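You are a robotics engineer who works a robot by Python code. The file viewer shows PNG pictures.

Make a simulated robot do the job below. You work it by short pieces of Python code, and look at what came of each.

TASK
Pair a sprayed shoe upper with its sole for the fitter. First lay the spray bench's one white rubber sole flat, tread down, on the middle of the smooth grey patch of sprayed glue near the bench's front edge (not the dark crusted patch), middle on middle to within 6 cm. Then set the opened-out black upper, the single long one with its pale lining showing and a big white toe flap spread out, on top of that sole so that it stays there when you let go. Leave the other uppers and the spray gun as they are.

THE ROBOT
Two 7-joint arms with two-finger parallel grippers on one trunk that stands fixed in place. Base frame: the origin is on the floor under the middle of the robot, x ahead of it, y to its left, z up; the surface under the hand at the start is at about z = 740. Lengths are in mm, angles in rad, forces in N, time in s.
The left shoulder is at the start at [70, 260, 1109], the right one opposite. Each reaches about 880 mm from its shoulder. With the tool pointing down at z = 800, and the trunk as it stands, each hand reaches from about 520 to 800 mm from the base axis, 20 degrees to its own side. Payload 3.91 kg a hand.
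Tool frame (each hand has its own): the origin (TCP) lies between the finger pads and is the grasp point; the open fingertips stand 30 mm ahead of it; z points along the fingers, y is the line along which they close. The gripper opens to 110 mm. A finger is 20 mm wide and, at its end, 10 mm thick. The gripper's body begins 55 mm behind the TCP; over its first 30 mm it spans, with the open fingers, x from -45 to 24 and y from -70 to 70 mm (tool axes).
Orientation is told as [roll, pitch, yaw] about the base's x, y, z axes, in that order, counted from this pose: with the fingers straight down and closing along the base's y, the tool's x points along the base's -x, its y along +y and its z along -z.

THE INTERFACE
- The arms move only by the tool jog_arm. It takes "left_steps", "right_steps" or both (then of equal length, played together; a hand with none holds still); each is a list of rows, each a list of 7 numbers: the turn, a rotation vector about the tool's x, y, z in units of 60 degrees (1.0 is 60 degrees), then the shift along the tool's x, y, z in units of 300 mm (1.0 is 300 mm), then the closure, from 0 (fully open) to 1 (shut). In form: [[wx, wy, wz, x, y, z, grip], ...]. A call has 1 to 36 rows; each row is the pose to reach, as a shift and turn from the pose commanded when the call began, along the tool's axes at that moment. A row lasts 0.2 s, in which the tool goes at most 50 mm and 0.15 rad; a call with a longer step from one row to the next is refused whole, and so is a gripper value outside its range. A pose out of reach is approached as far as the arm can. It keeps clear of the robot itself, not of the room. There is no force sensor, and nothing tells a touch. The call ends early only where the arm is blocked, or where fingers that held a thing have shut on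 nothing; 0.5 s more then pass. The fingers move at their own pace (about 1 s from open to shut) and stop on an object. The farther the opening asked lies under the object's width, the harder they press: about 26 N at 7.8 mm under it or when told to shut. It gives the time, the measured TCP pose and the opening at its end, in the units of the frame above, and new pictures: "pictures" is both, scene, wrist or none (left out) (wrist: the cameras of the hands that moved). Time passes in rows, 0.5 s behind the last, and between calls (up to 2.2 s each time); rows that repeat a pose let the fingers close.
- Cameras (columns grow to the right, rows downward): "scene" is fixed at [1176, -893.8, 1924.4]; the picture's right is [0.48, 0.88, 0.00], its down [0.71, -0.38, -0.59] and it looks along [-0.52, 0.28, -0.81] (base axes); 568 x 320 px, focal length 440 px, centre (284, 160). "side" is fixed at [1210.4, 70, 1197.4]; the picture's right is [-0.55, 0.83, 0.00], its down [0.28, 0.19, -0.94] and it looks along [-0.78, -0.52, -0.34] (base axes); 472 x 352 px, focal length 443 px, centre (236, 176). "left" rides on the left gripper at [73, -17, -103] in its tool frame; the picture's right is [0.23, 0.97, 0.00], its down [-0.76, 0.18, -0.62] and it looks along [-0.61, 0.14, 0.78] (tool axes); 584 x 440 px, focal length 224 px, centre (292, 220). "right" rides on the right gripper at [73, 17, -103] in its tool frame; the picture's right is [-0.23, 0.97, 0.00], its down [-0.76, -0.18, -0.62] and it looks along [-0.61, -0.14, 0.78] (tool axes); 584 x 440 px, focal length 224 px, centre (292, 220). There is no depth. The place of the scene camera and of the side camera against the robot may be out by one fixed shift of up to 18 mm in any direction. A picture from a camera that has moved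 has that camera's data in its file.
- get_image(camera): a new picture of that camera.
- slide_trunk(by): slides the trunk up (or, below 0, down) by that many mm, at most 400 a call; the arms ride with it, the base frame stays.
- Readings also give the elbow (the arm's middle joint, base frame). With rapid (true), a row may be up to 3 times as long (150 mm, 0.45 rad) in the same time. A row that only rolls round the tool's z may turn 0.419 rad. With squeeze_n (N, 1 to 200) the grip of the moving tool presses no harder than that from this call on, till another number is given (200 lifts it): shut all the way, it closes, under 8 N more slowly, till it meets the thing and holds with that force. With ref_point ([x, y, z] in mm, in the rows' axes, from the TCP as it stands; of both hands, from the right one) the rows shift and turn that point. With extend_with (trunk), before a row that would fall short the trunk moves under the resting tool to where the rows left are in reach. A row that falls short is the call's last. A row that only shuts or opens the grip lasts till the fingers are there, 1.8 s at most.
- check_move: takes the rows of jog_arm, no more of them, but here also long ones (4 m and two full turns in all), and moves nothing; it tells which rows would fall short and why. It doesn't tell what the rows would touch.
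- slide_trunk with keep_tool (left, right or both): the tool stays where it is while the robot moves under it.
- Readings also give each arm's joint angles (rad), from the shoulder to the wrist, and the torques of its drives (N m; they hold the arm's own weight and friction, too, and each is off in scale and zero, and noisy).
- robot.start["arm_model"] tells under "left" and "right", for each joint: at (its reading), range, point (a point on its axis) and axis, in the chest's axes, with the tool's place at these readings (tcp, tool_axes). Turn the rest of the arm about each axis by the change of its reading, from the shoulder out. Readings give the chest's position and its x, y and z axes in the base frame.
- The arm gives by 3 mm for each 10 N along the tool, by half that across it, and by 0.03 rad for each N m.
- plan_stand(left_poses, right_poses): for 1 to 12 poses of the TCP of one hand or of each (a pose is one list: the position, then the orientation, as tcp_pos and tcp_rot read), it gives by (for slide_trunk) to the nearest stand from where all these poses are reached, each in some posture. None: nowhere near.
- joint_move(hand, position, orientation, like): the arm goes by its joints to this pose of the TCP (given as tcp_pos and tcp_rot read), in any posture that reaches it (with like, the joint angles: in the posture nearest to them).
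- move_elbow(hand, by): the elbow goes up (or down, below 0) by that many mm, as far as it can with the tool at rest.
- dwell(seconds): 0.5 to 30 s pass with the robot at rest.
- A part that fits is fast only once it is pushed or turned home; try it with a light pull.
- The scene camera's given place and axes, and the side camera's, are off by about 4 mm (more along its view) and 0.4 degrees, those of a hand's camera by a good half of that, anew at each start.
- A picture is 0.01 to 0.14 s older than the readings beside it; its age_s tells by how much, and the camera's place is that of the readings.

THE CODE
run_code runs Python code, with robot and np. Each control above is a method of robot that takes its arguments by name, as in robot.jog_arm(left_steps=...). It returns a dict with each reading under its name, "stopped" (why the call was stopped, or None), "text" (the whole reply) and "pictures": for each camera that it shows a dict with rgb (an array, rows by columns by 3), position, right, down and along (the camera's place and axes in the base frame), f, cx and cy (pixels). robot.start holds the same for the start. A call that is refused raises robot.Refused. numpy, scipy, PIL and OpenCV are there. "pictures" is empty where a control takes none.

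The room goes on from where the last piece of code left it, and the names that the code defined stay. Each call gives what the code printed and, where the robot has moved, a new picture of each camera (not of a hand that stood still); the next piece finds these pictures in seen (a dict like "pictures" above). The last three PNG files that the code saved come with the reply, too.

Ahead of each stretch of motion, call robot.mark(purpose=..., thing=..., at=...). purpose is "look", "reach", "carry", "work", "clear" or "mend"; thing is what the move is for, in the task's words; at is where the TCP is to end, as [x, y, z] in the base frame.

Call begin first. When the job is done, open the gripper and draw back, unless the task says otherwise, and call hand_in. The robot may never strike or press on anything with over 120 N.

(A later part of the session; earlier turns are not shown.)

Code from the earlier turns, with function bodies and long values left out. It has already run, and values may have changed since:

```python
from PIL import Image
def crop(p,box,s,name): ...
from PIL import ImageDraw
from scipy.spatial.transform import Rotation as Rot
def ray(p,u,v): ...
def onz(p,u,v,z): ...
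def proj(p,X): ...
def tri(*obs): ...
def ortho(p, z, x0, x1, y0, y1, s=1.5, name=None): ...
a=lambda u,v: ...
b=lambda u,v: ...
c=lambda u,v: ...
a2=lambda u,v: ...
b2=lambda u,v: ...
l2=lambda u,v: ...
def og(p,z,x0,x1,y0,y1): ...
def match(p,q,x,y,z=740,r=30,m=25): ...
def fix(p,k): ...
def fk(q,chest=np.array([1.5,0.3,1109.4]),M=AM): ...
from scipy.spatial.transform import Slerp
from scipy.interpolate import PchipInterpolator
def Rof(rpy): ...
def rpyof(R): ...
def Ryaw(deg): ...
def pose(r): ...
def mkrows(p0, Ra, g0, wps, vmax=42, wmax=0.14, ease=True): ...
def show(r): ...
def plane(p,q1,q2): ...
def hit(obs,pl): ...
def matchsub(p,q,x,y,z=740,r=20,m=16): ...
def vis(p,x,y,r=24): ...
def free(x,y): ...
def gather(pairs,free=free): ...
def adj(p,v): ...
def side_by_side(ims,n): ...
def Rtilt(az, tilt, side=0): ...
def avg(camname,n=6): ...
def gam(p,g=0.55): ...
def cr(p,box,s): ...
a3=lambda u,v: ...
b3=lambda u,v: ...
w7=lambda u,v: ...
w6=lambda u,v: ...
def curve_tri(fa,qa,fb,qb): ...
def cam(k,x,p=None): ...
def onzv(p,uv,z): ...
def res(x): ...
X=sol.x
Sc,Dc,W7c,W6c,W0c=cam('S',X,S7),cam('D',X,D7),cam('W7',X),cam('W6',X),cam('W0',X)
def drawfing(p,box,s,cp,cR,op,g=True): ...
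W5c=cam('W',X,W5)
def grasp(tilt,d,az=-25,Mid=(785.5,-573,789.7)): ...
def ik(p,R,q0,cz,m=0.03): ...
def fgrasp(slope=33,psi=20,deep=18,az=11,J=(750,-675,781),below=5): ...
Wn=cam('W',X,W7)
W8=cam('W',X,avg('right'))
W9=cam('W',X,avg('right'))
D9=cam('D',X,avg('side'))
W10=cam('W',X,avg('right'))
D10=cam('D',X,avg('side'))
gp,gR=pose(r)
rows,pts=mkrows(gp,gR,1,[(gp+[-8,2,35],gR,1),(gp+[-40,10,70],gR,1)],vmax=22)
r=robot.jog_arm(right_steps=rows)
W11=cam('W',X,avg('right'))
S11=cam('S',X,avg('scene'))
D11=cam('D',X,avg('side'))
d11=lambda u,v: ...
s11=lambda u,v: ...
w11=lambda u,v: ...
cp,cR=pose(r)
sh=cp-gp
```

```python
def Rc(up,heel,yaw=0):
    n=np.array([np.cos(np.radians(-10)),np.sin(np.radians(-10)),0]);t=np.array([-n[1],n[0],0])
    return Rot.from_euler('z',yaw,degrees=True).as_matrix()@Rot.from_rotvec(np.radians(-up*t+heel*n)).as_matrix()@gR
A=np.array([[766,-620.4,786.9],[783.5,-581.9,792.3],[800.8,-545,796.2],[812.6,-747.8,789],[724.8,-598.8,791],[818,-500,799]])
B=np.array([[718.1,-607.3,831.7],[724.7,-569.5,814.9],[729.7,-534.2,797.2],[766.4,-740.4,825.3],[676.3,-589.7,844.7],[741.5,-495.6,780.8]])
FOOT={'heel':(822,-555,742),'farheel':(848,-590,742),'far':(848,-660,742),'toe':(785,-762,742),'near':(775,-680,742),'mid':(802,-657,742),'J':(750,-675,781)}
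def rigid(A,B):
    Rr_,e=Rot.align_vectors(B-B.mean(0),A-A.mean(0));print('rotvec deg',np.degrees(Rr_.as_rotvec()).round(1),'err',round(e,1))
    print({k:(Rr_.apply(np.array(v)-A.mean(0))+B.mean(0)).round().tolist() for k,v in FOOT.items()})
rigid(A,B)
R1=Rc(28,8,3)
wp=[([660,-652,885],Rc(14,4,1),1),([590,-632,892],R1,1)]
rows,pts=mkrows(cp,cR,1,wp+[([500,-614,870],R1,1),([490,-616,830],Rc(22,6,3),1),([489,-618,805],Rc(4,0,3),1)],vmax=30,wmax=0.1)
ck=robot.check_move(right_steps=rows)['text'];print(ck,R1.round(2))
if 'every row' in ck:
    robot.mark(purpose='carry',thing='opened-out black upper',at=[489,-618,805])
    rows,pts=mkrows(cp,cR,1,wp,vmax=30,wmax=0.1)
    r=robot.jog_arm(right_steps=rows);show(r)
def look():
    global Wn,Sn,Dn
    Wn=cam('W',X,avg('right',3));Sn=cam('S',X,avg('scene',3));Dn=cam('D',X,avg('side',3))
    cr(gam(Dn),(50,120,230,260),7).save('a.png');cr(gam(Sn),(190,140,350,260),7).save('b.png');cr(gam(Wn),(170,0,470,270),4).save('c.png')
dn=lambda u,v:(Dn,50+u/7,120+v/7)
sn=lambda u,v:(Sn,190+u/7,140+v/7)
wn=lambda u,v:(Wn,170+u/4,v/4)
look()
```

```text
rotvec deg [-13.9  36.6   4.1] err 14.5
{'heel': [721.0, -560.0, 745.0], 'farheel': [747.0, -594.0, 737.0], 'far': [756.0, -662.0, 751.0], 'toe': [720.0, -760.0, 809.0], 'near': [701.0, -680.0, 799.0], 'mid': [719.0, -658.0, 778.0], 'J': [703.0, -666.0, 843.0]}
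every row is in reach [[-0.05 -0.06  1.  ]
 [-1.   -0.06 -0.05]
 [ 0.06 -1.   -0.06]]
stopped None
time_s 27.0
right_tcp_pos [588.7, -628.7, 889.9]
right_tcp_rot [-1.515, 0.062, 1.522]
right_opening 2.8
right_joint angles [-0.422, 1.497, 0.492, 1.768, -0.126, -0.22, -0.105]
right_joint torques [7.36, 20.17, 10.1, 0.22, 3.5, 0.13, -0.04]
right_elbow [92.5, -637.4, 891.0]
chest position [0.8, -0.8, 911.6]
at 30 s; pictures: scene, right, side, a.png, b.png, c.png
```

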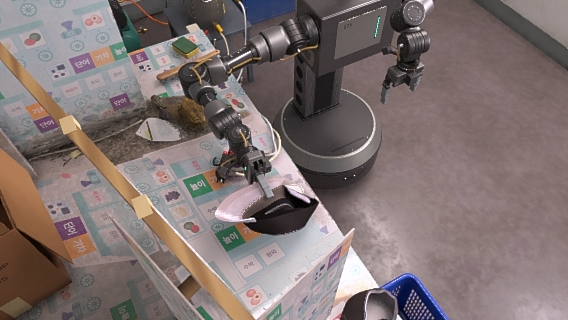

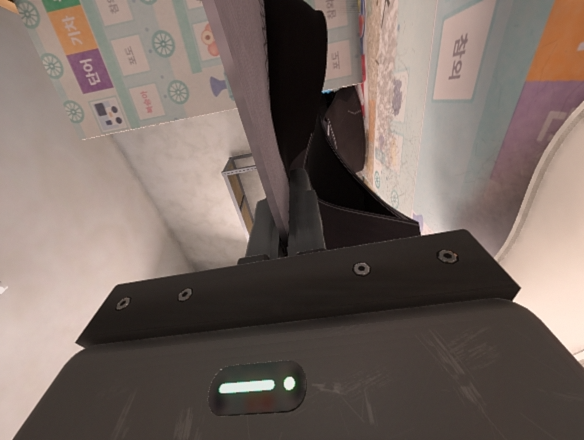

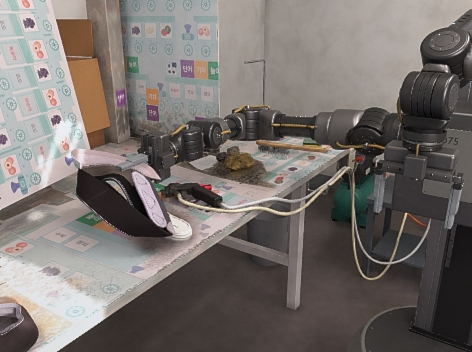

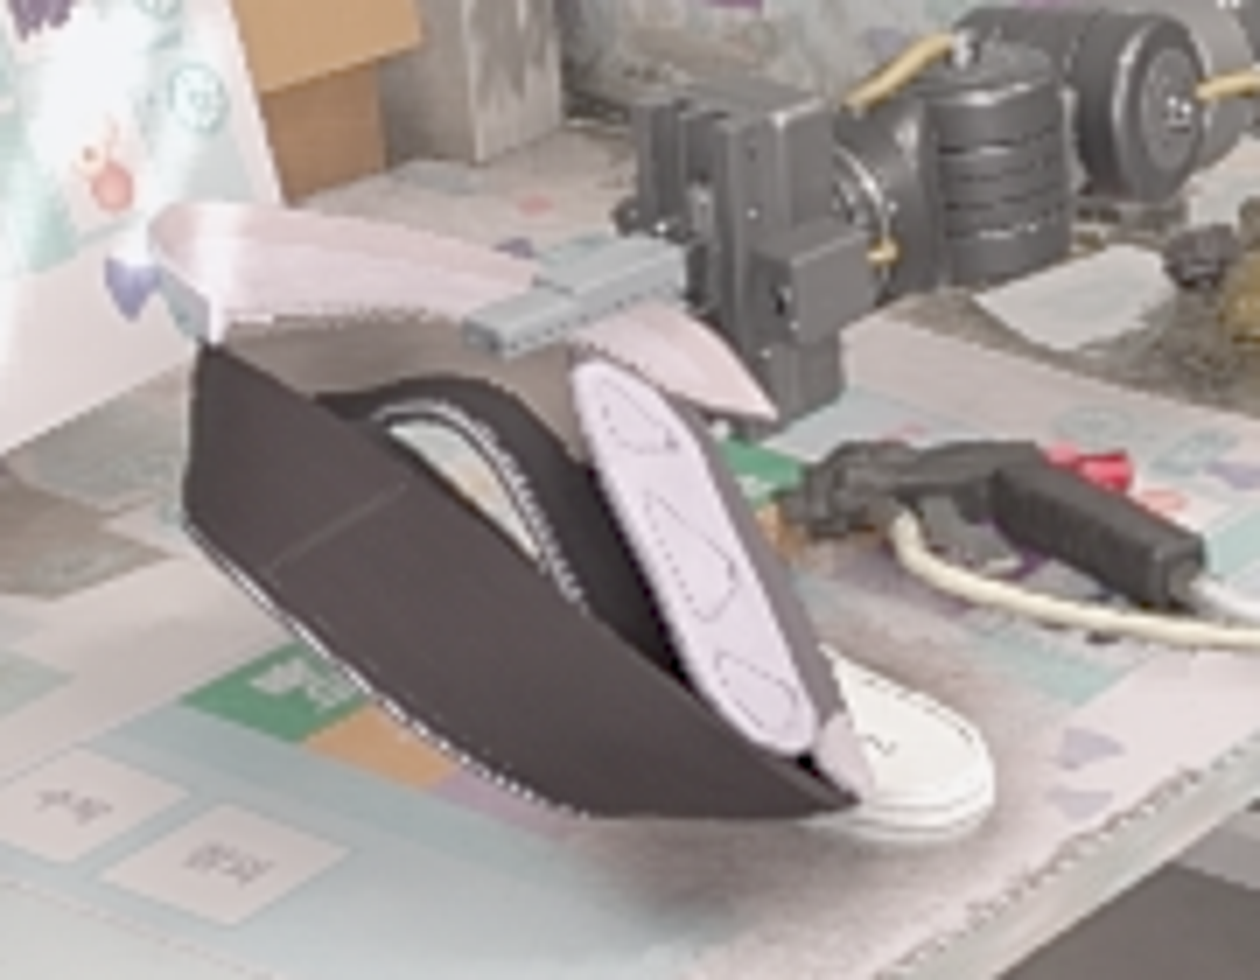

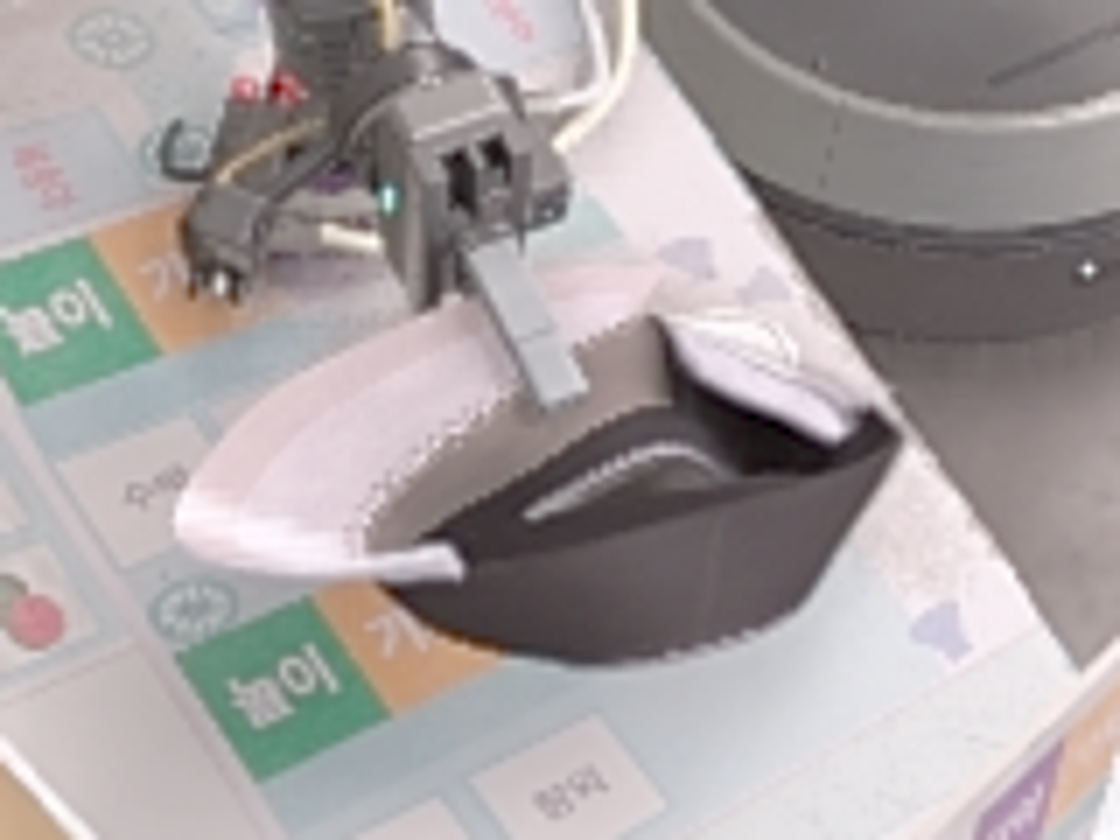

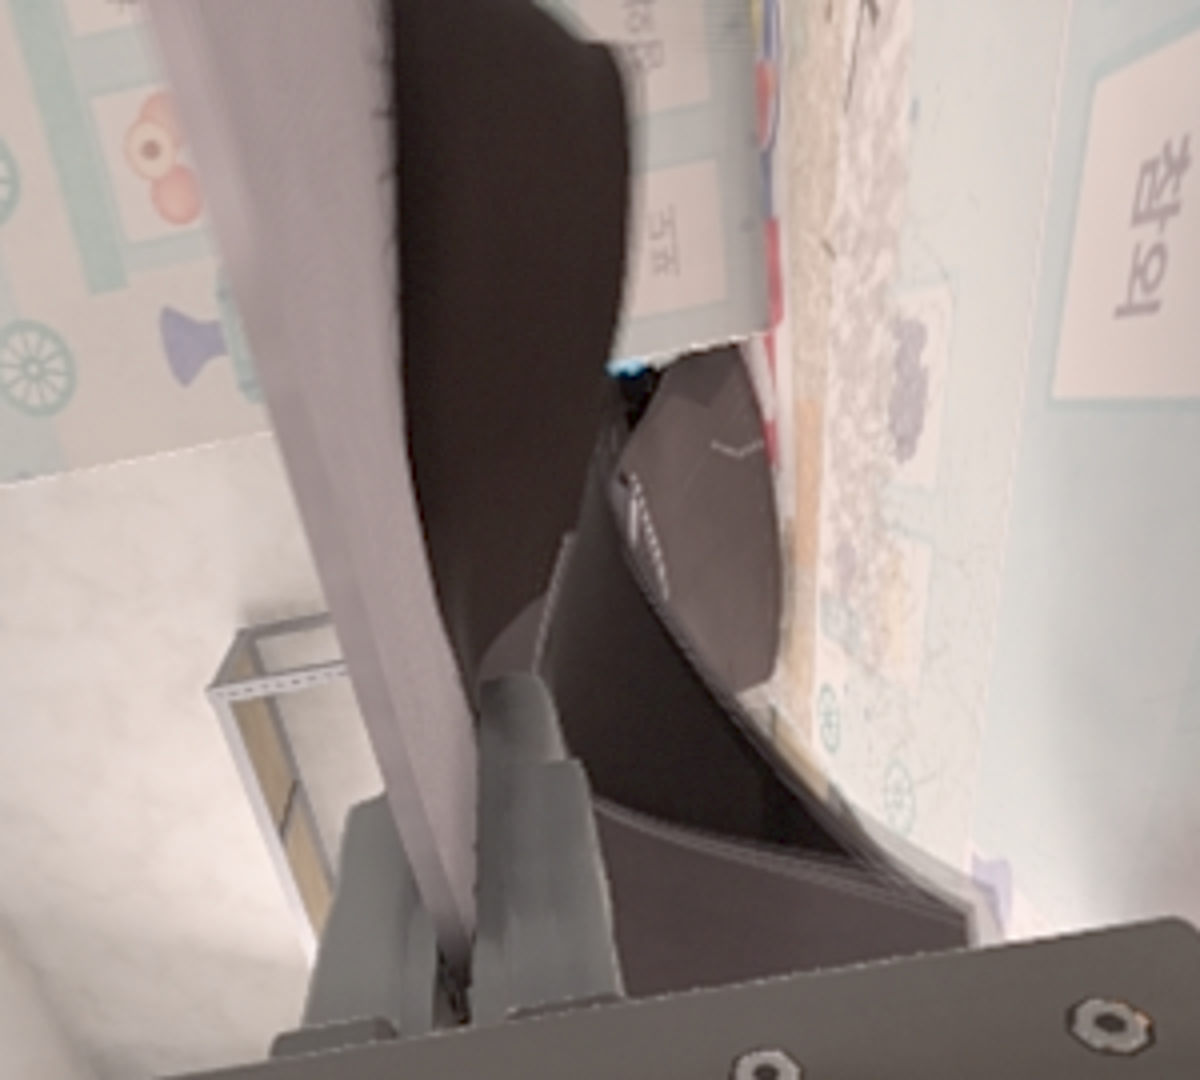

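```python
print('tab',tri(dn(862,798),sn(903,435)))
print('flap end',tri(dn(215,343),sn(465,578)))
print('heel bottom',tri(dn(600,815),sn(795,612),wn(975,925)),tri(dn(600,815),wn(975,925)),tri(sn(795,612),wn(975,925)))
print('toe bottom',tri(dn(185,520),wn(610,45)))
print('far edge');curve_tri(wn,[(620,500),(660,600),(740,715),(820,800),(890,865),(970,915)],dn,[(185,520),(280,620),(380,705),(470,770),(540,805),(620,818),(720,820)])
print('far edge s');curve_tri(wn,[(620,500),(660,600),(740,715),(820,800),(890,865),(970,915)],sn,[(380,590),(450,640),(540,662),(620,668),(720,650),(795,612),(850,520)])
print('near edge');curve_tri(wn,[(570,540),(545,640),(600,800),(700,835)],dn,[(380,418),(430,402),(480,435),(530,510),(580,605)])
print('lump',tri((Sc,500/2.6,280/2.6),(Dc,720/3,462/3)),tri((Sc,405/2.6,262/2.6),(Dc,700/3,441/3)))
look()
```

```text
tab (array([ 635.3, -477.9,  787.5]), [6.6, 6.6])
flap end (array([ 666.5, -697. ,  896.3]), [1.4, 1.4])
heel bottom (array([ 669. , -546.2,  773.8]), [7.5, 20.4, 15.5]) (array([ 660.8, -541.5,  779.6]), [6.1, 6.1]) (array([ 672.5, -543.2,  766.8]), [17.3, 17.3])
toe bottom (array([ 674.3, -714.9,  845.3]), [7.7, 7.7])
far edge
   (620, 500) (array([ 709.4, -641.7,  851.3]), [0.1, 0.1]) [231. 568.]
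   (660, 600) (array([ 714.2, -614. ,  842.4]), [0.1, 0.1]) [284. 624.]
   (740, 715) (array([ 710. , -579.2,  823.2]), [0.1, 0.1]) [386. 709.]
   (820, 800) (array([ 698.6, -554.6,  804.2]), [0.1, 0.1]) [483. 777.]
   (890, 865) (array([ 681.5, -541. ,  790.5]), [0.1, 0.1]) [567. 809.]
   (970, 915) (array([ 659.5, -538. ,  779. ]), [0.1, 0.1]) [634. 818.]
far edge s
   (620, 500) (array([ 712.6, -641. ,  851. ]), [0.0, 0.0]) [655. 662.]
   (660, 600) (array([ 716.4, -613.3,  842.1]), [0.0, 0.0]) [723. 649.]
   (740, 715) (array([ 708.3, -580.2,  823.7]), [0.0, 0.0]) [784. 617.]
   (820, 800) (array([ 693.1, -558.1,  806.2]), [0.0, 0.0]) [811. 585.]
   (890, 865) (array([ 679.7, -542.6,  791.2]), [0.2, 0.2]) [826. 561.]
   (970, 915) (array([ 667.8, -530.6,  774. ]), [0.0, 0.0]) [835. 546.]
near edge
   (570, 540) (array([ 626.4, -657.9,  871.8]), [0.0, 0.0]) [410. 408.]
   (545, 640) (array([ 630.7, -641.1,  877.5]), [0.0, 0.0]) [435. 405.]
   (600, 800) (array([ 642.3, -601. ,  870.3]), [0.0, 0.0]) [500. 465.]
   (700, 835) (array([ 638.3, -591. ,  851.1]), [0.0, 0.0]) [539. 527.]
lump (array([  94.8, -670.1,  787.2]), [4.7, 4.7]) (array([ -17.3, -770.7,  768.5]), [3.7, 3.7])
at 30 s; pictures: a.png, b.png, c.png
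```

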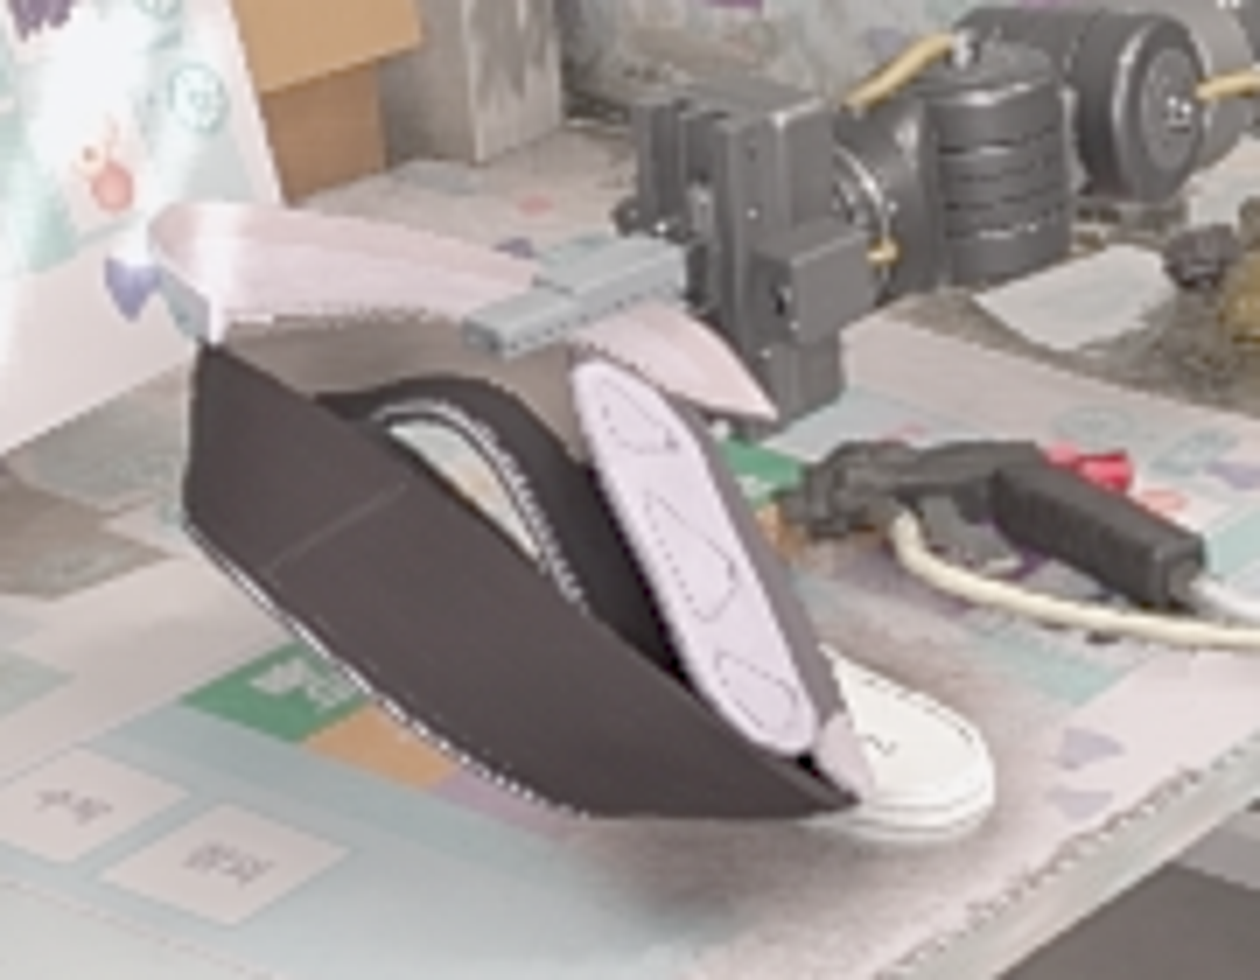

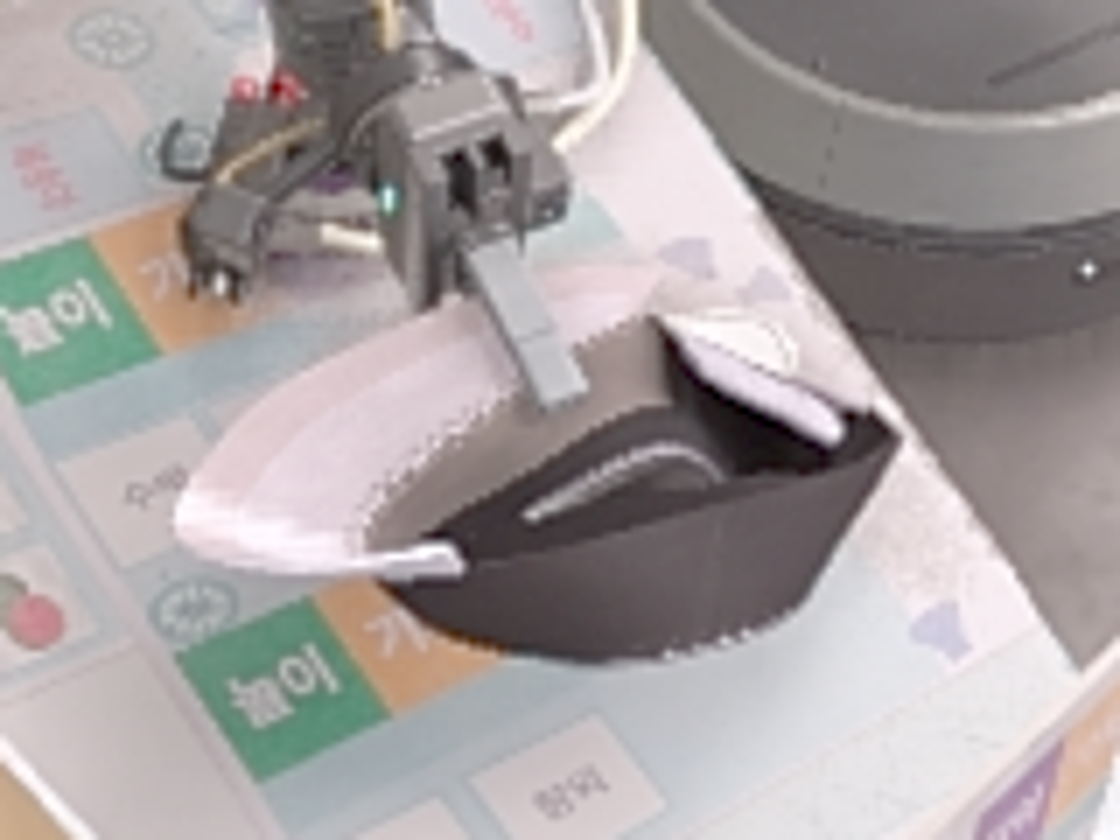

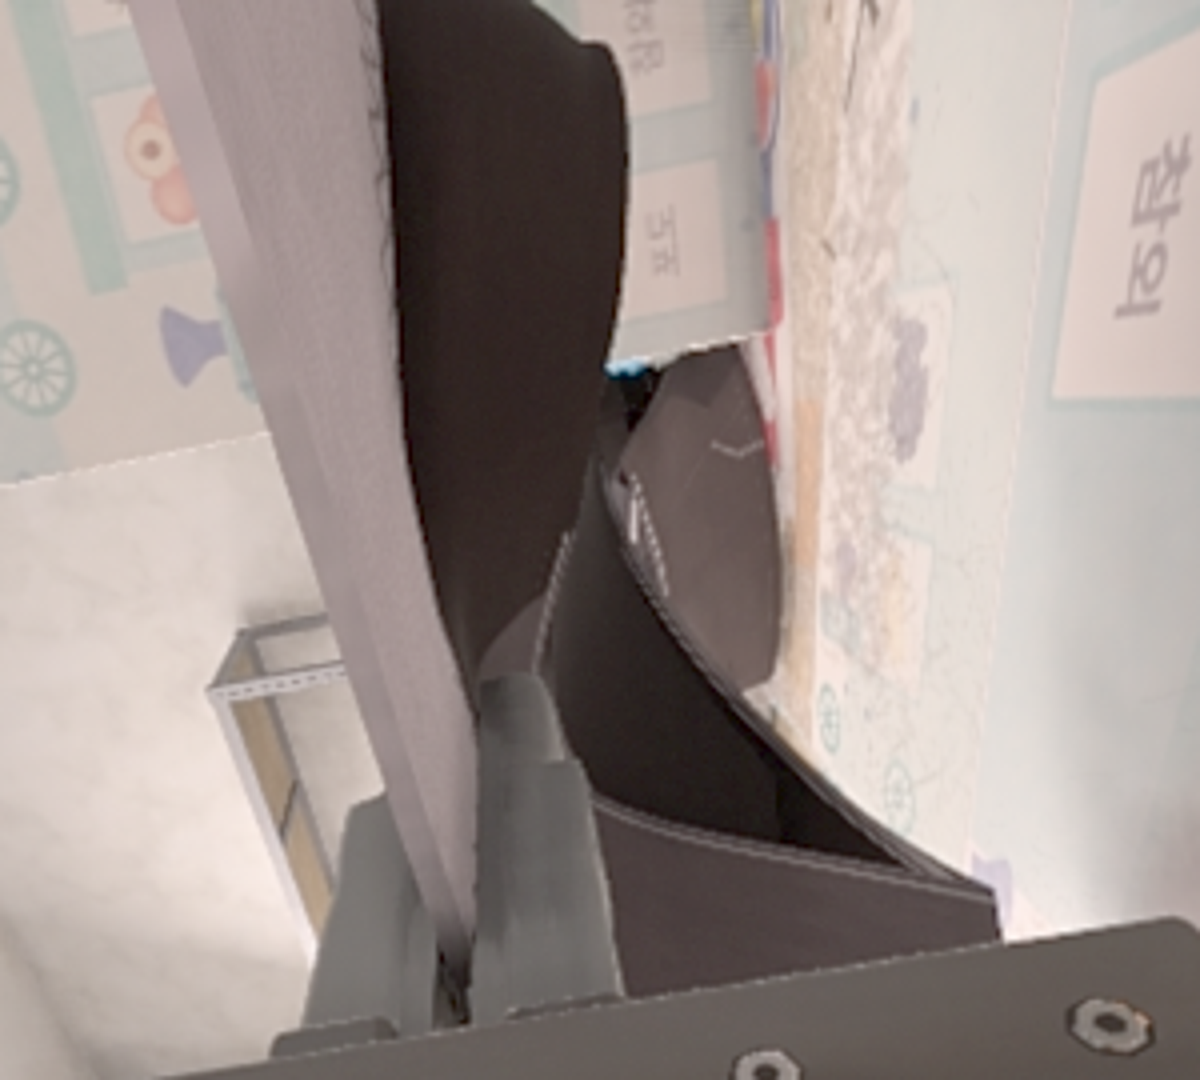

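```python
w8=lambda u,v:(W8,190+u/4.5,v/4.5)
w9=lambda u,v:(W9,170+u/3.2,v/3.2)
near8=[onz(*w8(*q),742) for q in [(448,135),(478,185),(500,250),(514,350),(518,450),(515,545)]]
near9=[onz(*w9(*q),742) for q in [(355,68),(395,120),(420,200),(437,320),(442,450),(443,600)]]
near7=[onz(*w7(*q),742) for q in [(520,150),(565,290),(620,400)]]
near5=[onz(W5c,(u-390)/5.8,200+v/5.8,742) for u,v in [(392,208),(430,245),(460,295),(474,345)]]
farD=[onz(*b3(*q),742) for q in [(100,660),(200,760),(320,845),(420,878),(540,880),(630,860)]]
far7=[onz(*w7(*q),742) for q in [(275,0),(308,140),(362,290),(432,450),(510,595),(575,690)]]
for n,v in dict(near8=near8,near9=near9,near7=near7,near5=near5,farD=farD,far7=far7).items():print(n,np.array(v)[:,:2].round().tolist())
FP=np.array(near8+near9+near7+near5+farD+far7)
def overlay(tcp,yaw):
    I=np.array(ortho(Sc,765,470,650,-760,-470,2.4));I2=np.array(ortho(S11,765,470,650,-760,-470,2.4));I[:,440:]=I2[:,440:]
    im=Image.fromarray(I);d=ImageDraw.Draw(im)
    for Q,col in ((FP,(0,0,0)),(np.array([[792,-652,742.]]),(255,0,0))):
        for p in Rot.from_euler('z',yaw,degrees=True).apply(Q-gp)+tcp:
            u,v=(p[1]+760)*2.4,(p[0]-470)*2.4;d.ellipse([u-3,v-3,u+3,v+3],fill=col)
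    return im
side_by_side([overlay(np.array([482,-632,805]),3),overlay(np.array([478,-636,805]),1)],'a.png')
```

```text
near8 [[790.0, -763.0], [781.0, -755.0], [776.0, -744.0], [774.0, -728.0], [775.0, -711.0], [780.0, -692.0]]
near9 [[793.0, -767.0], [781.0, -757.0], [775.0, -744.0], [773.0, -724.0], [775.0, -698.0], [781.0, -661.0]]
near7 [[783.0, -694.0], [790.0, -671.0], [791.0, -648.0]]
near5 [[798.0, -576.0], [801.0, -569.0], [807.0, -560.0], [816.0, -551.0]]
farD [[843.0, -706.0], [853.0, -652.0], [858.0, -604.0], [854.0, -577.0], [841.0, -557.0], [827.0, -548.0]]
far7 [[822.0, -742.0], [834.0, -723.0], [845.0, -698.0], [854.0, -663.0], [859.0, -624.0], [858.0, -594.0]]
at 30 s; pictures: a.png
```

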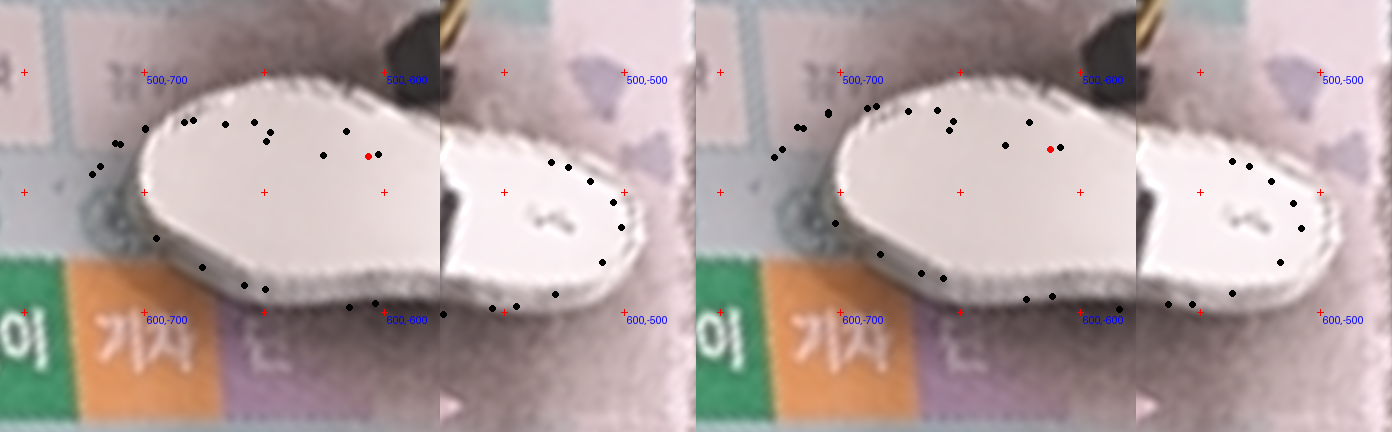

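```python
def smooth(p0,Ra,wps,n,grip=1.0):
    ps=np.array([p0]+[w[0] for w in wps],float);Rs=Rot.from_matrix([Ra]+[w[1] for w in wps])
    t=np.r_[0,np.cumsum(np.linalg.norm(np.diff(ps,axis=0),axis=1))];t/=t[-1];f=PchipInterpolator(t,ps);sl=Slerp(t,Rs)
    rows=[]
    for k in range(1,n+1):
        x=min(1,0.5-0.5*np.cos(np.pi*k/n))
        rows.append([float(v) for v in (*(Rot.from_matrix(Ra.T@sl(x).as_matrix()).as_rotvec()/(np.pi/3)),*(Ra.T@(f(x)-p0)/300),grip)])
    return rows
cp,cR=pose(r)
robot.mark(purpose='carry',thing='opened-out black upper',at=[478,-630,806])
rows=smooth(cp,cR,[([545,-620,900],Rc(27,11,2.5)),([487,-607,897],Rc(26,14,2))],8)
r=robot.jog_arm(right_steps=rows);show(r)
look()
```

```text
stopped stopped in row 6 (right hand): the arm was blocked; the commanded pose is now the measured one
time_s 31.2
right_tcp_pos [540.4, -615.1, 909.1]
right_tcp_rot [-1.505, 0.025, 1.54]
right_opening 2.8
right_joint angles [-0.393, 1.309, 0.773, 1.908, -0.464, -0.251, -0.124]
right_joint torques [6.55, 16.92, 8.78, 1.31, 3.48, 0.15, -0.08]
right_elbow [60.2, -630.1, 830.5]
chest position [0.0, 1.1, 910.3]
at 32 s; pictures: scene, right, side, a.png, b.png, c.png
```

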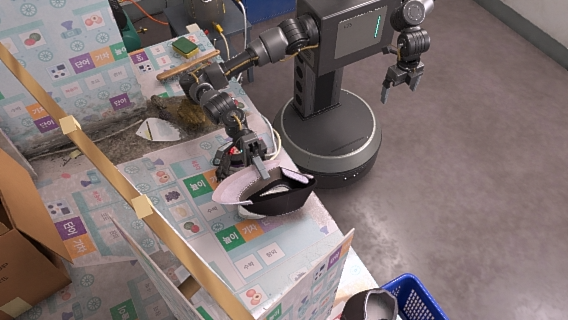

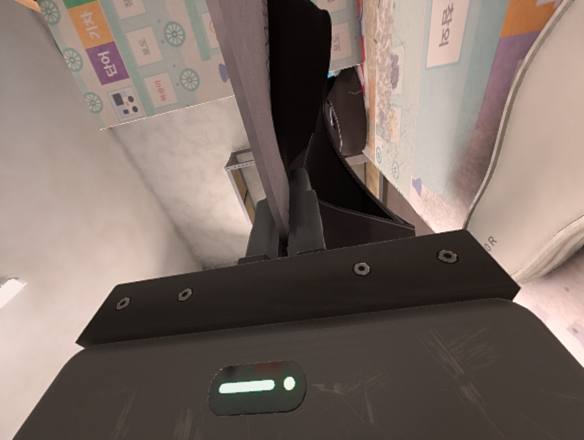

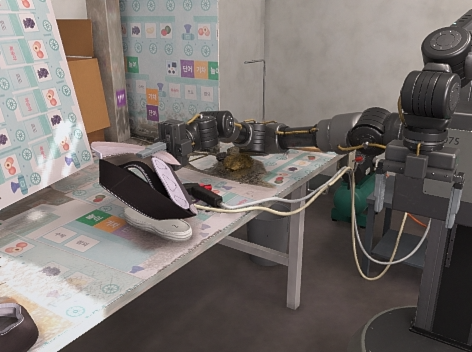

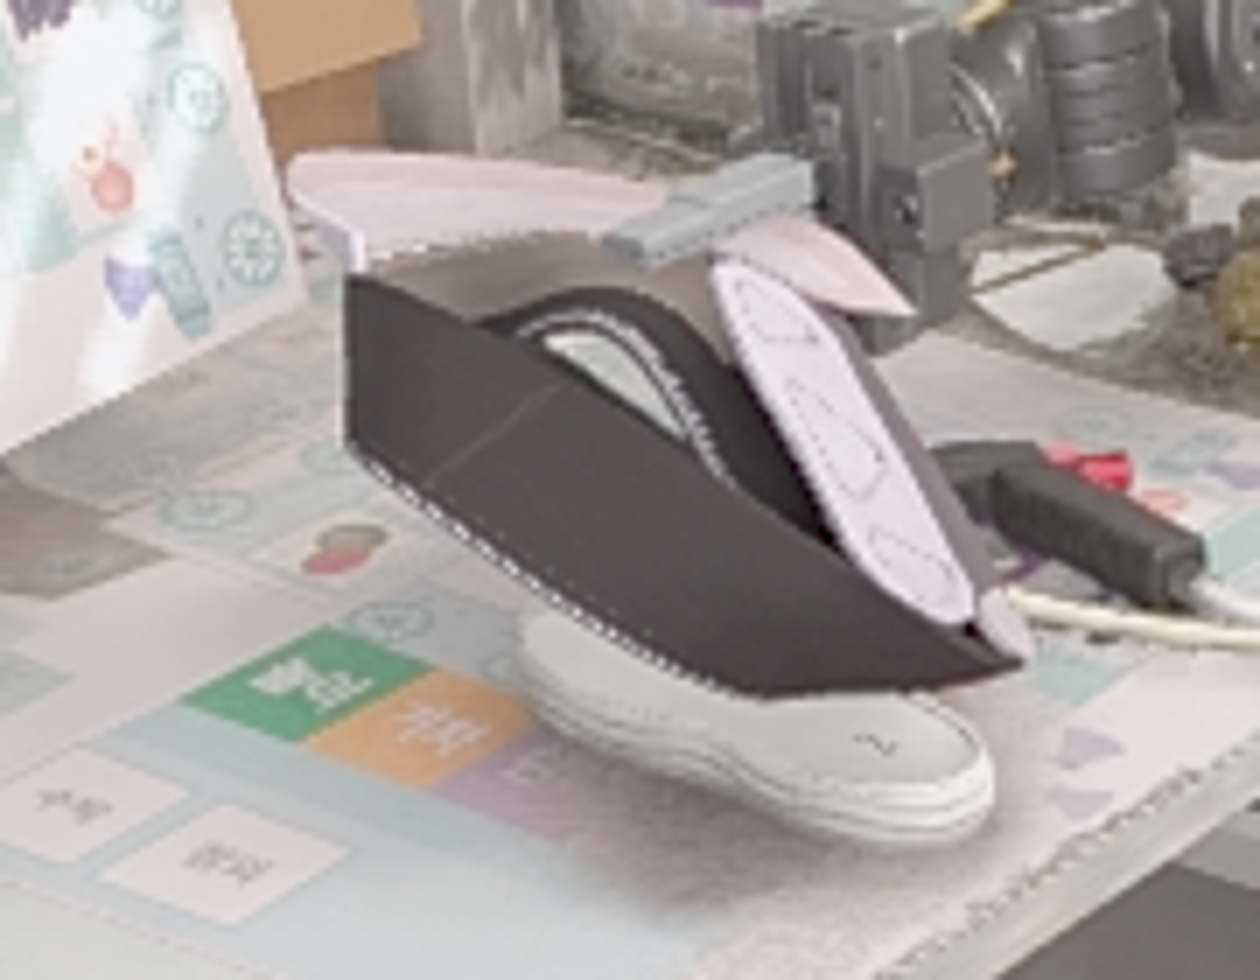

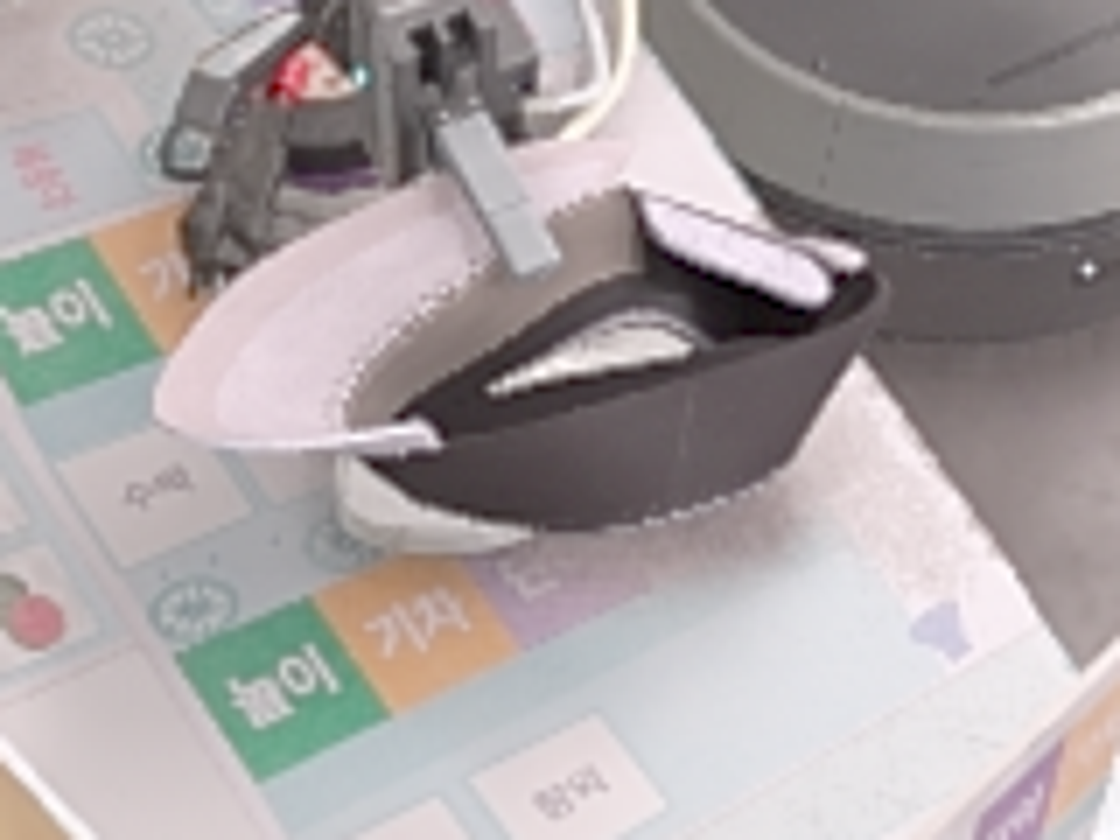

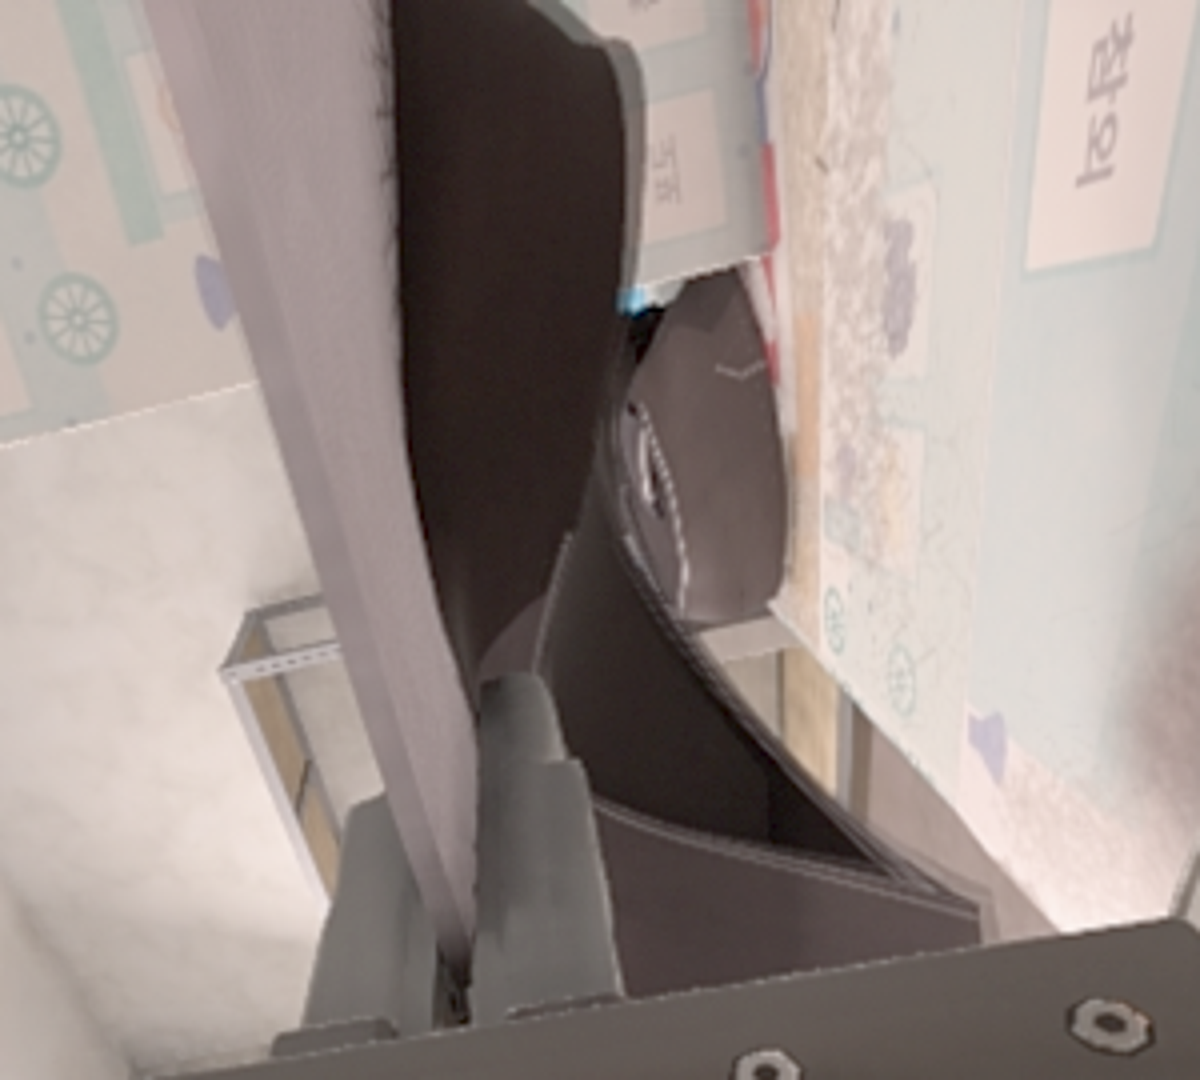

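```python
Db=Dn
robot.mark(purpose='mend',thing='opened-out black upper',at=[540,-615,909])
r=robot.move_elbow(hand='right',by=260);show(r);print(r['text'][:300])
Sn=cam('S',X,avg('scene',3));Dn=cam('D',X,avg('side',3))
side_by_side([cr(p,(190,100,340,215),3.2) for p in (Dc,Db,Dn)],'a.png')
side_by_side([cr(p,(110,20,290,190),4) for p in (Sc,Sn)],'b.png')
```

```text
stopped None
time_s 33.8
right_tcp_pos [541.7, -618.2, 907.4]
right_tcp_rot [-1.505, 0.025, 1.538]
right_opening 2.8
right_joint angles [-1.08, 1.407, 1.236, 1.913, -0.229, -0.227, -0.033]
right_joint torques [6.62, 9.24, 9.65, 0.96, 3.5, 0.16, -0.09]
right_elbow [45.6, -636.7, 889.1]
chest position [0.2, -0.0, 912.5]
time_s: 33.8
left_tcp_pos: [452.3, -64.8, 891.9]
left_tcp_rot: [0.0, 0.0, 0.001]
left_opening: 110.1
left_joint angles: [2.41, -0.185, -1.946, 1.475, -1.087, 0.869, -2.991]
left_joint torques: [18.01, 6.98, 5.2, -6.54, 0.18, 0.07, -0.04]
left_elbow: [322.2, 163.3, 1178.5]
right_tcp_pos: [541.7, -618
at 34 s; pictures: scene, side, a.png, b.png
```

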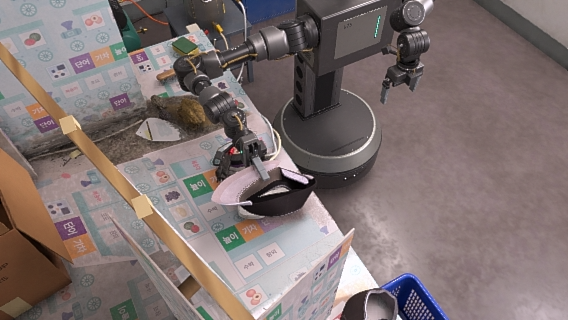

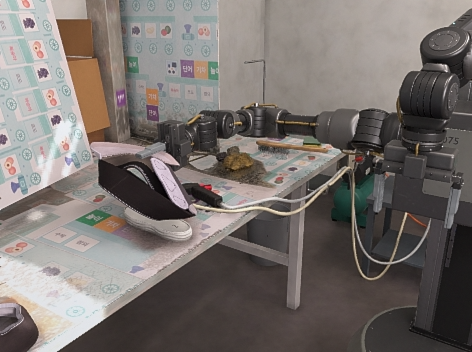

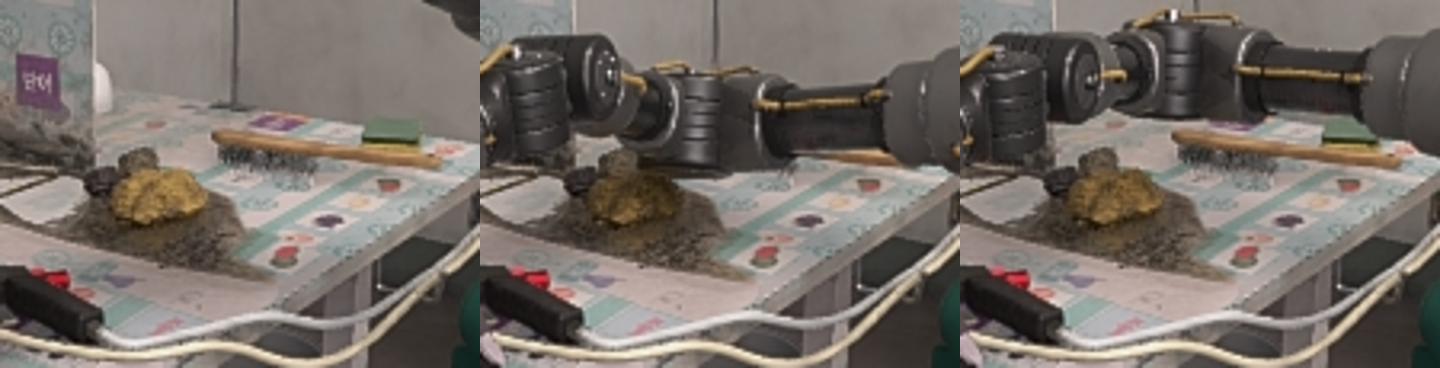

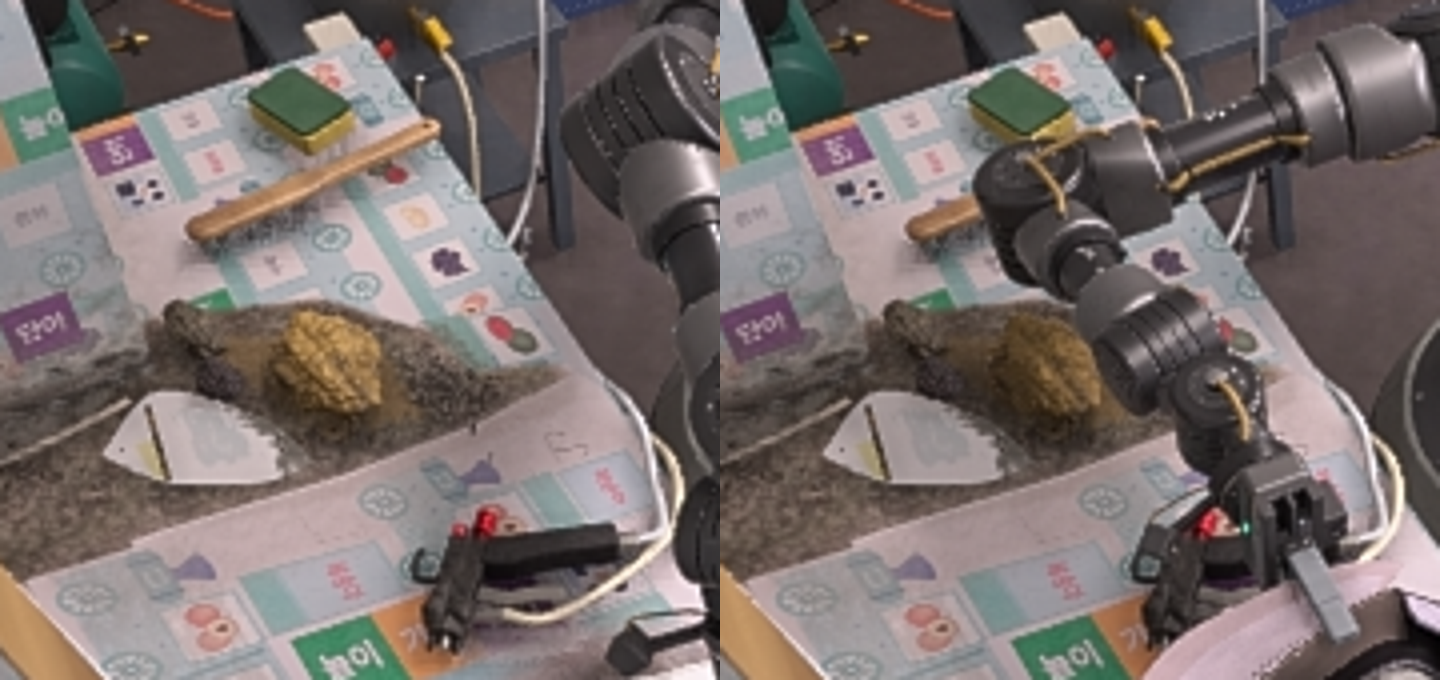

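```python
def sim(q,path,n=12):
    q=np.array(q,float);out=[]
    for (p0,Ra,z0),(p1,Rb,z1) in zip(path[:-1],path[1:]):
        sl=Slerp([0,1],Rot.from_matrix([Ra,Rb]))
        for s in np.linspace(0,1,n+1)[1:]:
            cz=z0+(z1-z0)*s;q,e=ik(np.array(p0)*(1-s)+np.array(p1)*s,sl(s).as_matrix(),q,cz)
        print('   ',np.round(p1),cz,q.round(2),'elbow',fk(q,np.array([.6,-1,cz]))[2][3].round(),round(e,1))
print('replay');sim([-0.843,2.126,0.468,1.189,-0.279,0.117,0.335],[([697.9,-665.4,851.7],gR,911),([660,-652,885],Rc(14,4,1),911),([590,-632,892],R1,911),([540,-618,900],Rc(27,11,2.5),911)])
cp,cR=pose(r)
for by in (200,280,350):
    z=912+by;print(by)
    sim(r['right_joint angles'],[(cp,cR,912),(cp,cR,z),([485,-605,885],Rc(27,11,2),z),([480,-625,835],Rc(20,6,2),z),([478,-630,805],Rc(8,0,1.5),z),([415,-625,840],Rc(5,0,1.5),z),([400,-560,950],Rc(0,0,1.5),z)])
```

```text
replay
    [ 660 -652  885] 911.0 [-0.66  1.9   0.47  1.46 -0.16 -0.09  0.21] elbow [ 176. -614. 1002.] 0.0
    [ 590 -632  892] 911.0 [-0.46  1.51  0.52  1.76 -0.13 -0.21 -0.1 ] elbow [  91. -640.  891.] 0.0
    [ 540 -618  900] 911.0 [-0.45  1.31  0.8   1.92 -0.44 -0.26 -0.11] elbow [  57. -632.  833.] 0.0
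200
    [ 542. -618.  907.] 1112.0 [-1.12  1.69  0.22  1.71  0.85 -0.24 -0.07] elbow [ 132. -636. 1108.] 0.0
    [ 485 -605  885] 1112.0 [-1.1   1.51  0.22  1.86  0.82 -0.2  -0.25] elbow [  68. -639. 1077.] 0.0
    [ 480 -625  835] 1112.0 [-1.12  1.68 -0.01  1.75  0.95 -0.26 -0.15] elbow [ 121. -637. 1102.] 2.2
    [ 478 -630  805] 1112.0 [-0.96  1.79 -0.22  1.76  0.77 -0.36 -0.09] elbow [ 150. -632. 1131.] 0.0
    [ 415 -625  840] 1112.0 [-0.69  1.97 -0.79  1.95  1.05 -0.39 -0.08] elbow [ 168. -618. 1195.] 0.0
    [ 400 -560  950] 1112.0 [-0.5   2.36 -1.07  2.34  1.12 -0.43 -0.01] elbow [ 202. -547. 1325.] 0.0
280
    [ 542. -618.  907.] 1192.0 [-1.12  1.81 -0.02  1.68  0.97 -0.29  0.03] elbow [ 165. -629. 1203.] 51.9
    [ 485 -605  885] 1192.0 [-1.12  1.64 -0.01  1.79  0.98 -0.21 -0.15] elbow [ 107. -638. 1175.] 49.9
    [ 480 -625  835] 1192.0 [-1.12  1.63 -0.01  1.74  0.83 -0.21 -0.15] elbow [ 105. -639. 1175.] 61.6
    [ 478 -630  805] 1192.0 [-1.12  1.71 -0.02  1.73  0.64 -0.3  -0.11] elbow [ 130. -636. 1186.] 51.2
    [ 415 -625  840] 1192.0 [-1.04  1.68 -0.25  1.8   0.84 -0.32 -0.21] elbow [ 115. -638. 1183.] 0.0
    [ 400 -560  950] 1192.0 [-0.7   2.14 -0.86  2.24  1.14 -0.51 -0.17] elbow [ 204. -593. 1318.] 0.0
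350
    [ 542. -618.  907.] 1262.0 [-1.12  1.77 -0.01  1.69  0.88 -0.25  0.02] elbow [ 151. -632. 1267.] 103.7
    [ 485 -605  885] 1262.0 [-1.12  1.59 -0.    1.78  0.88 -0.17 -0.15] elbow [  91. -639. 1238.] 101.0
    [ 480 -625  835] 1262.0 [-1.12  1.59 -0.01  1.73  0.74 -0.18 -0.15] elbow [  91. -639. 1238.] 115.0
    [ 478 -630  805] 1262.0 [-1.12  1.67 -0.01  1.72  0.56 -0.26 -0.12] elbow [ 116. -638. 1250.] 107.7
    [ 415 -625  840] 1262.0 [-0.59  1.22 -0.25  1.65  0.4  -0.13 -0.51] elbow [  20. -614. 1133.] 0.0
    [ 400 -560  950] 1262.0 [-0.83  1.88 -0.59  2.12  0.98 -0.52 -0.27] elbow [ 162. -626. 1311.] 0.0
at 34 s; pictures: none, as the robot has not moved
```

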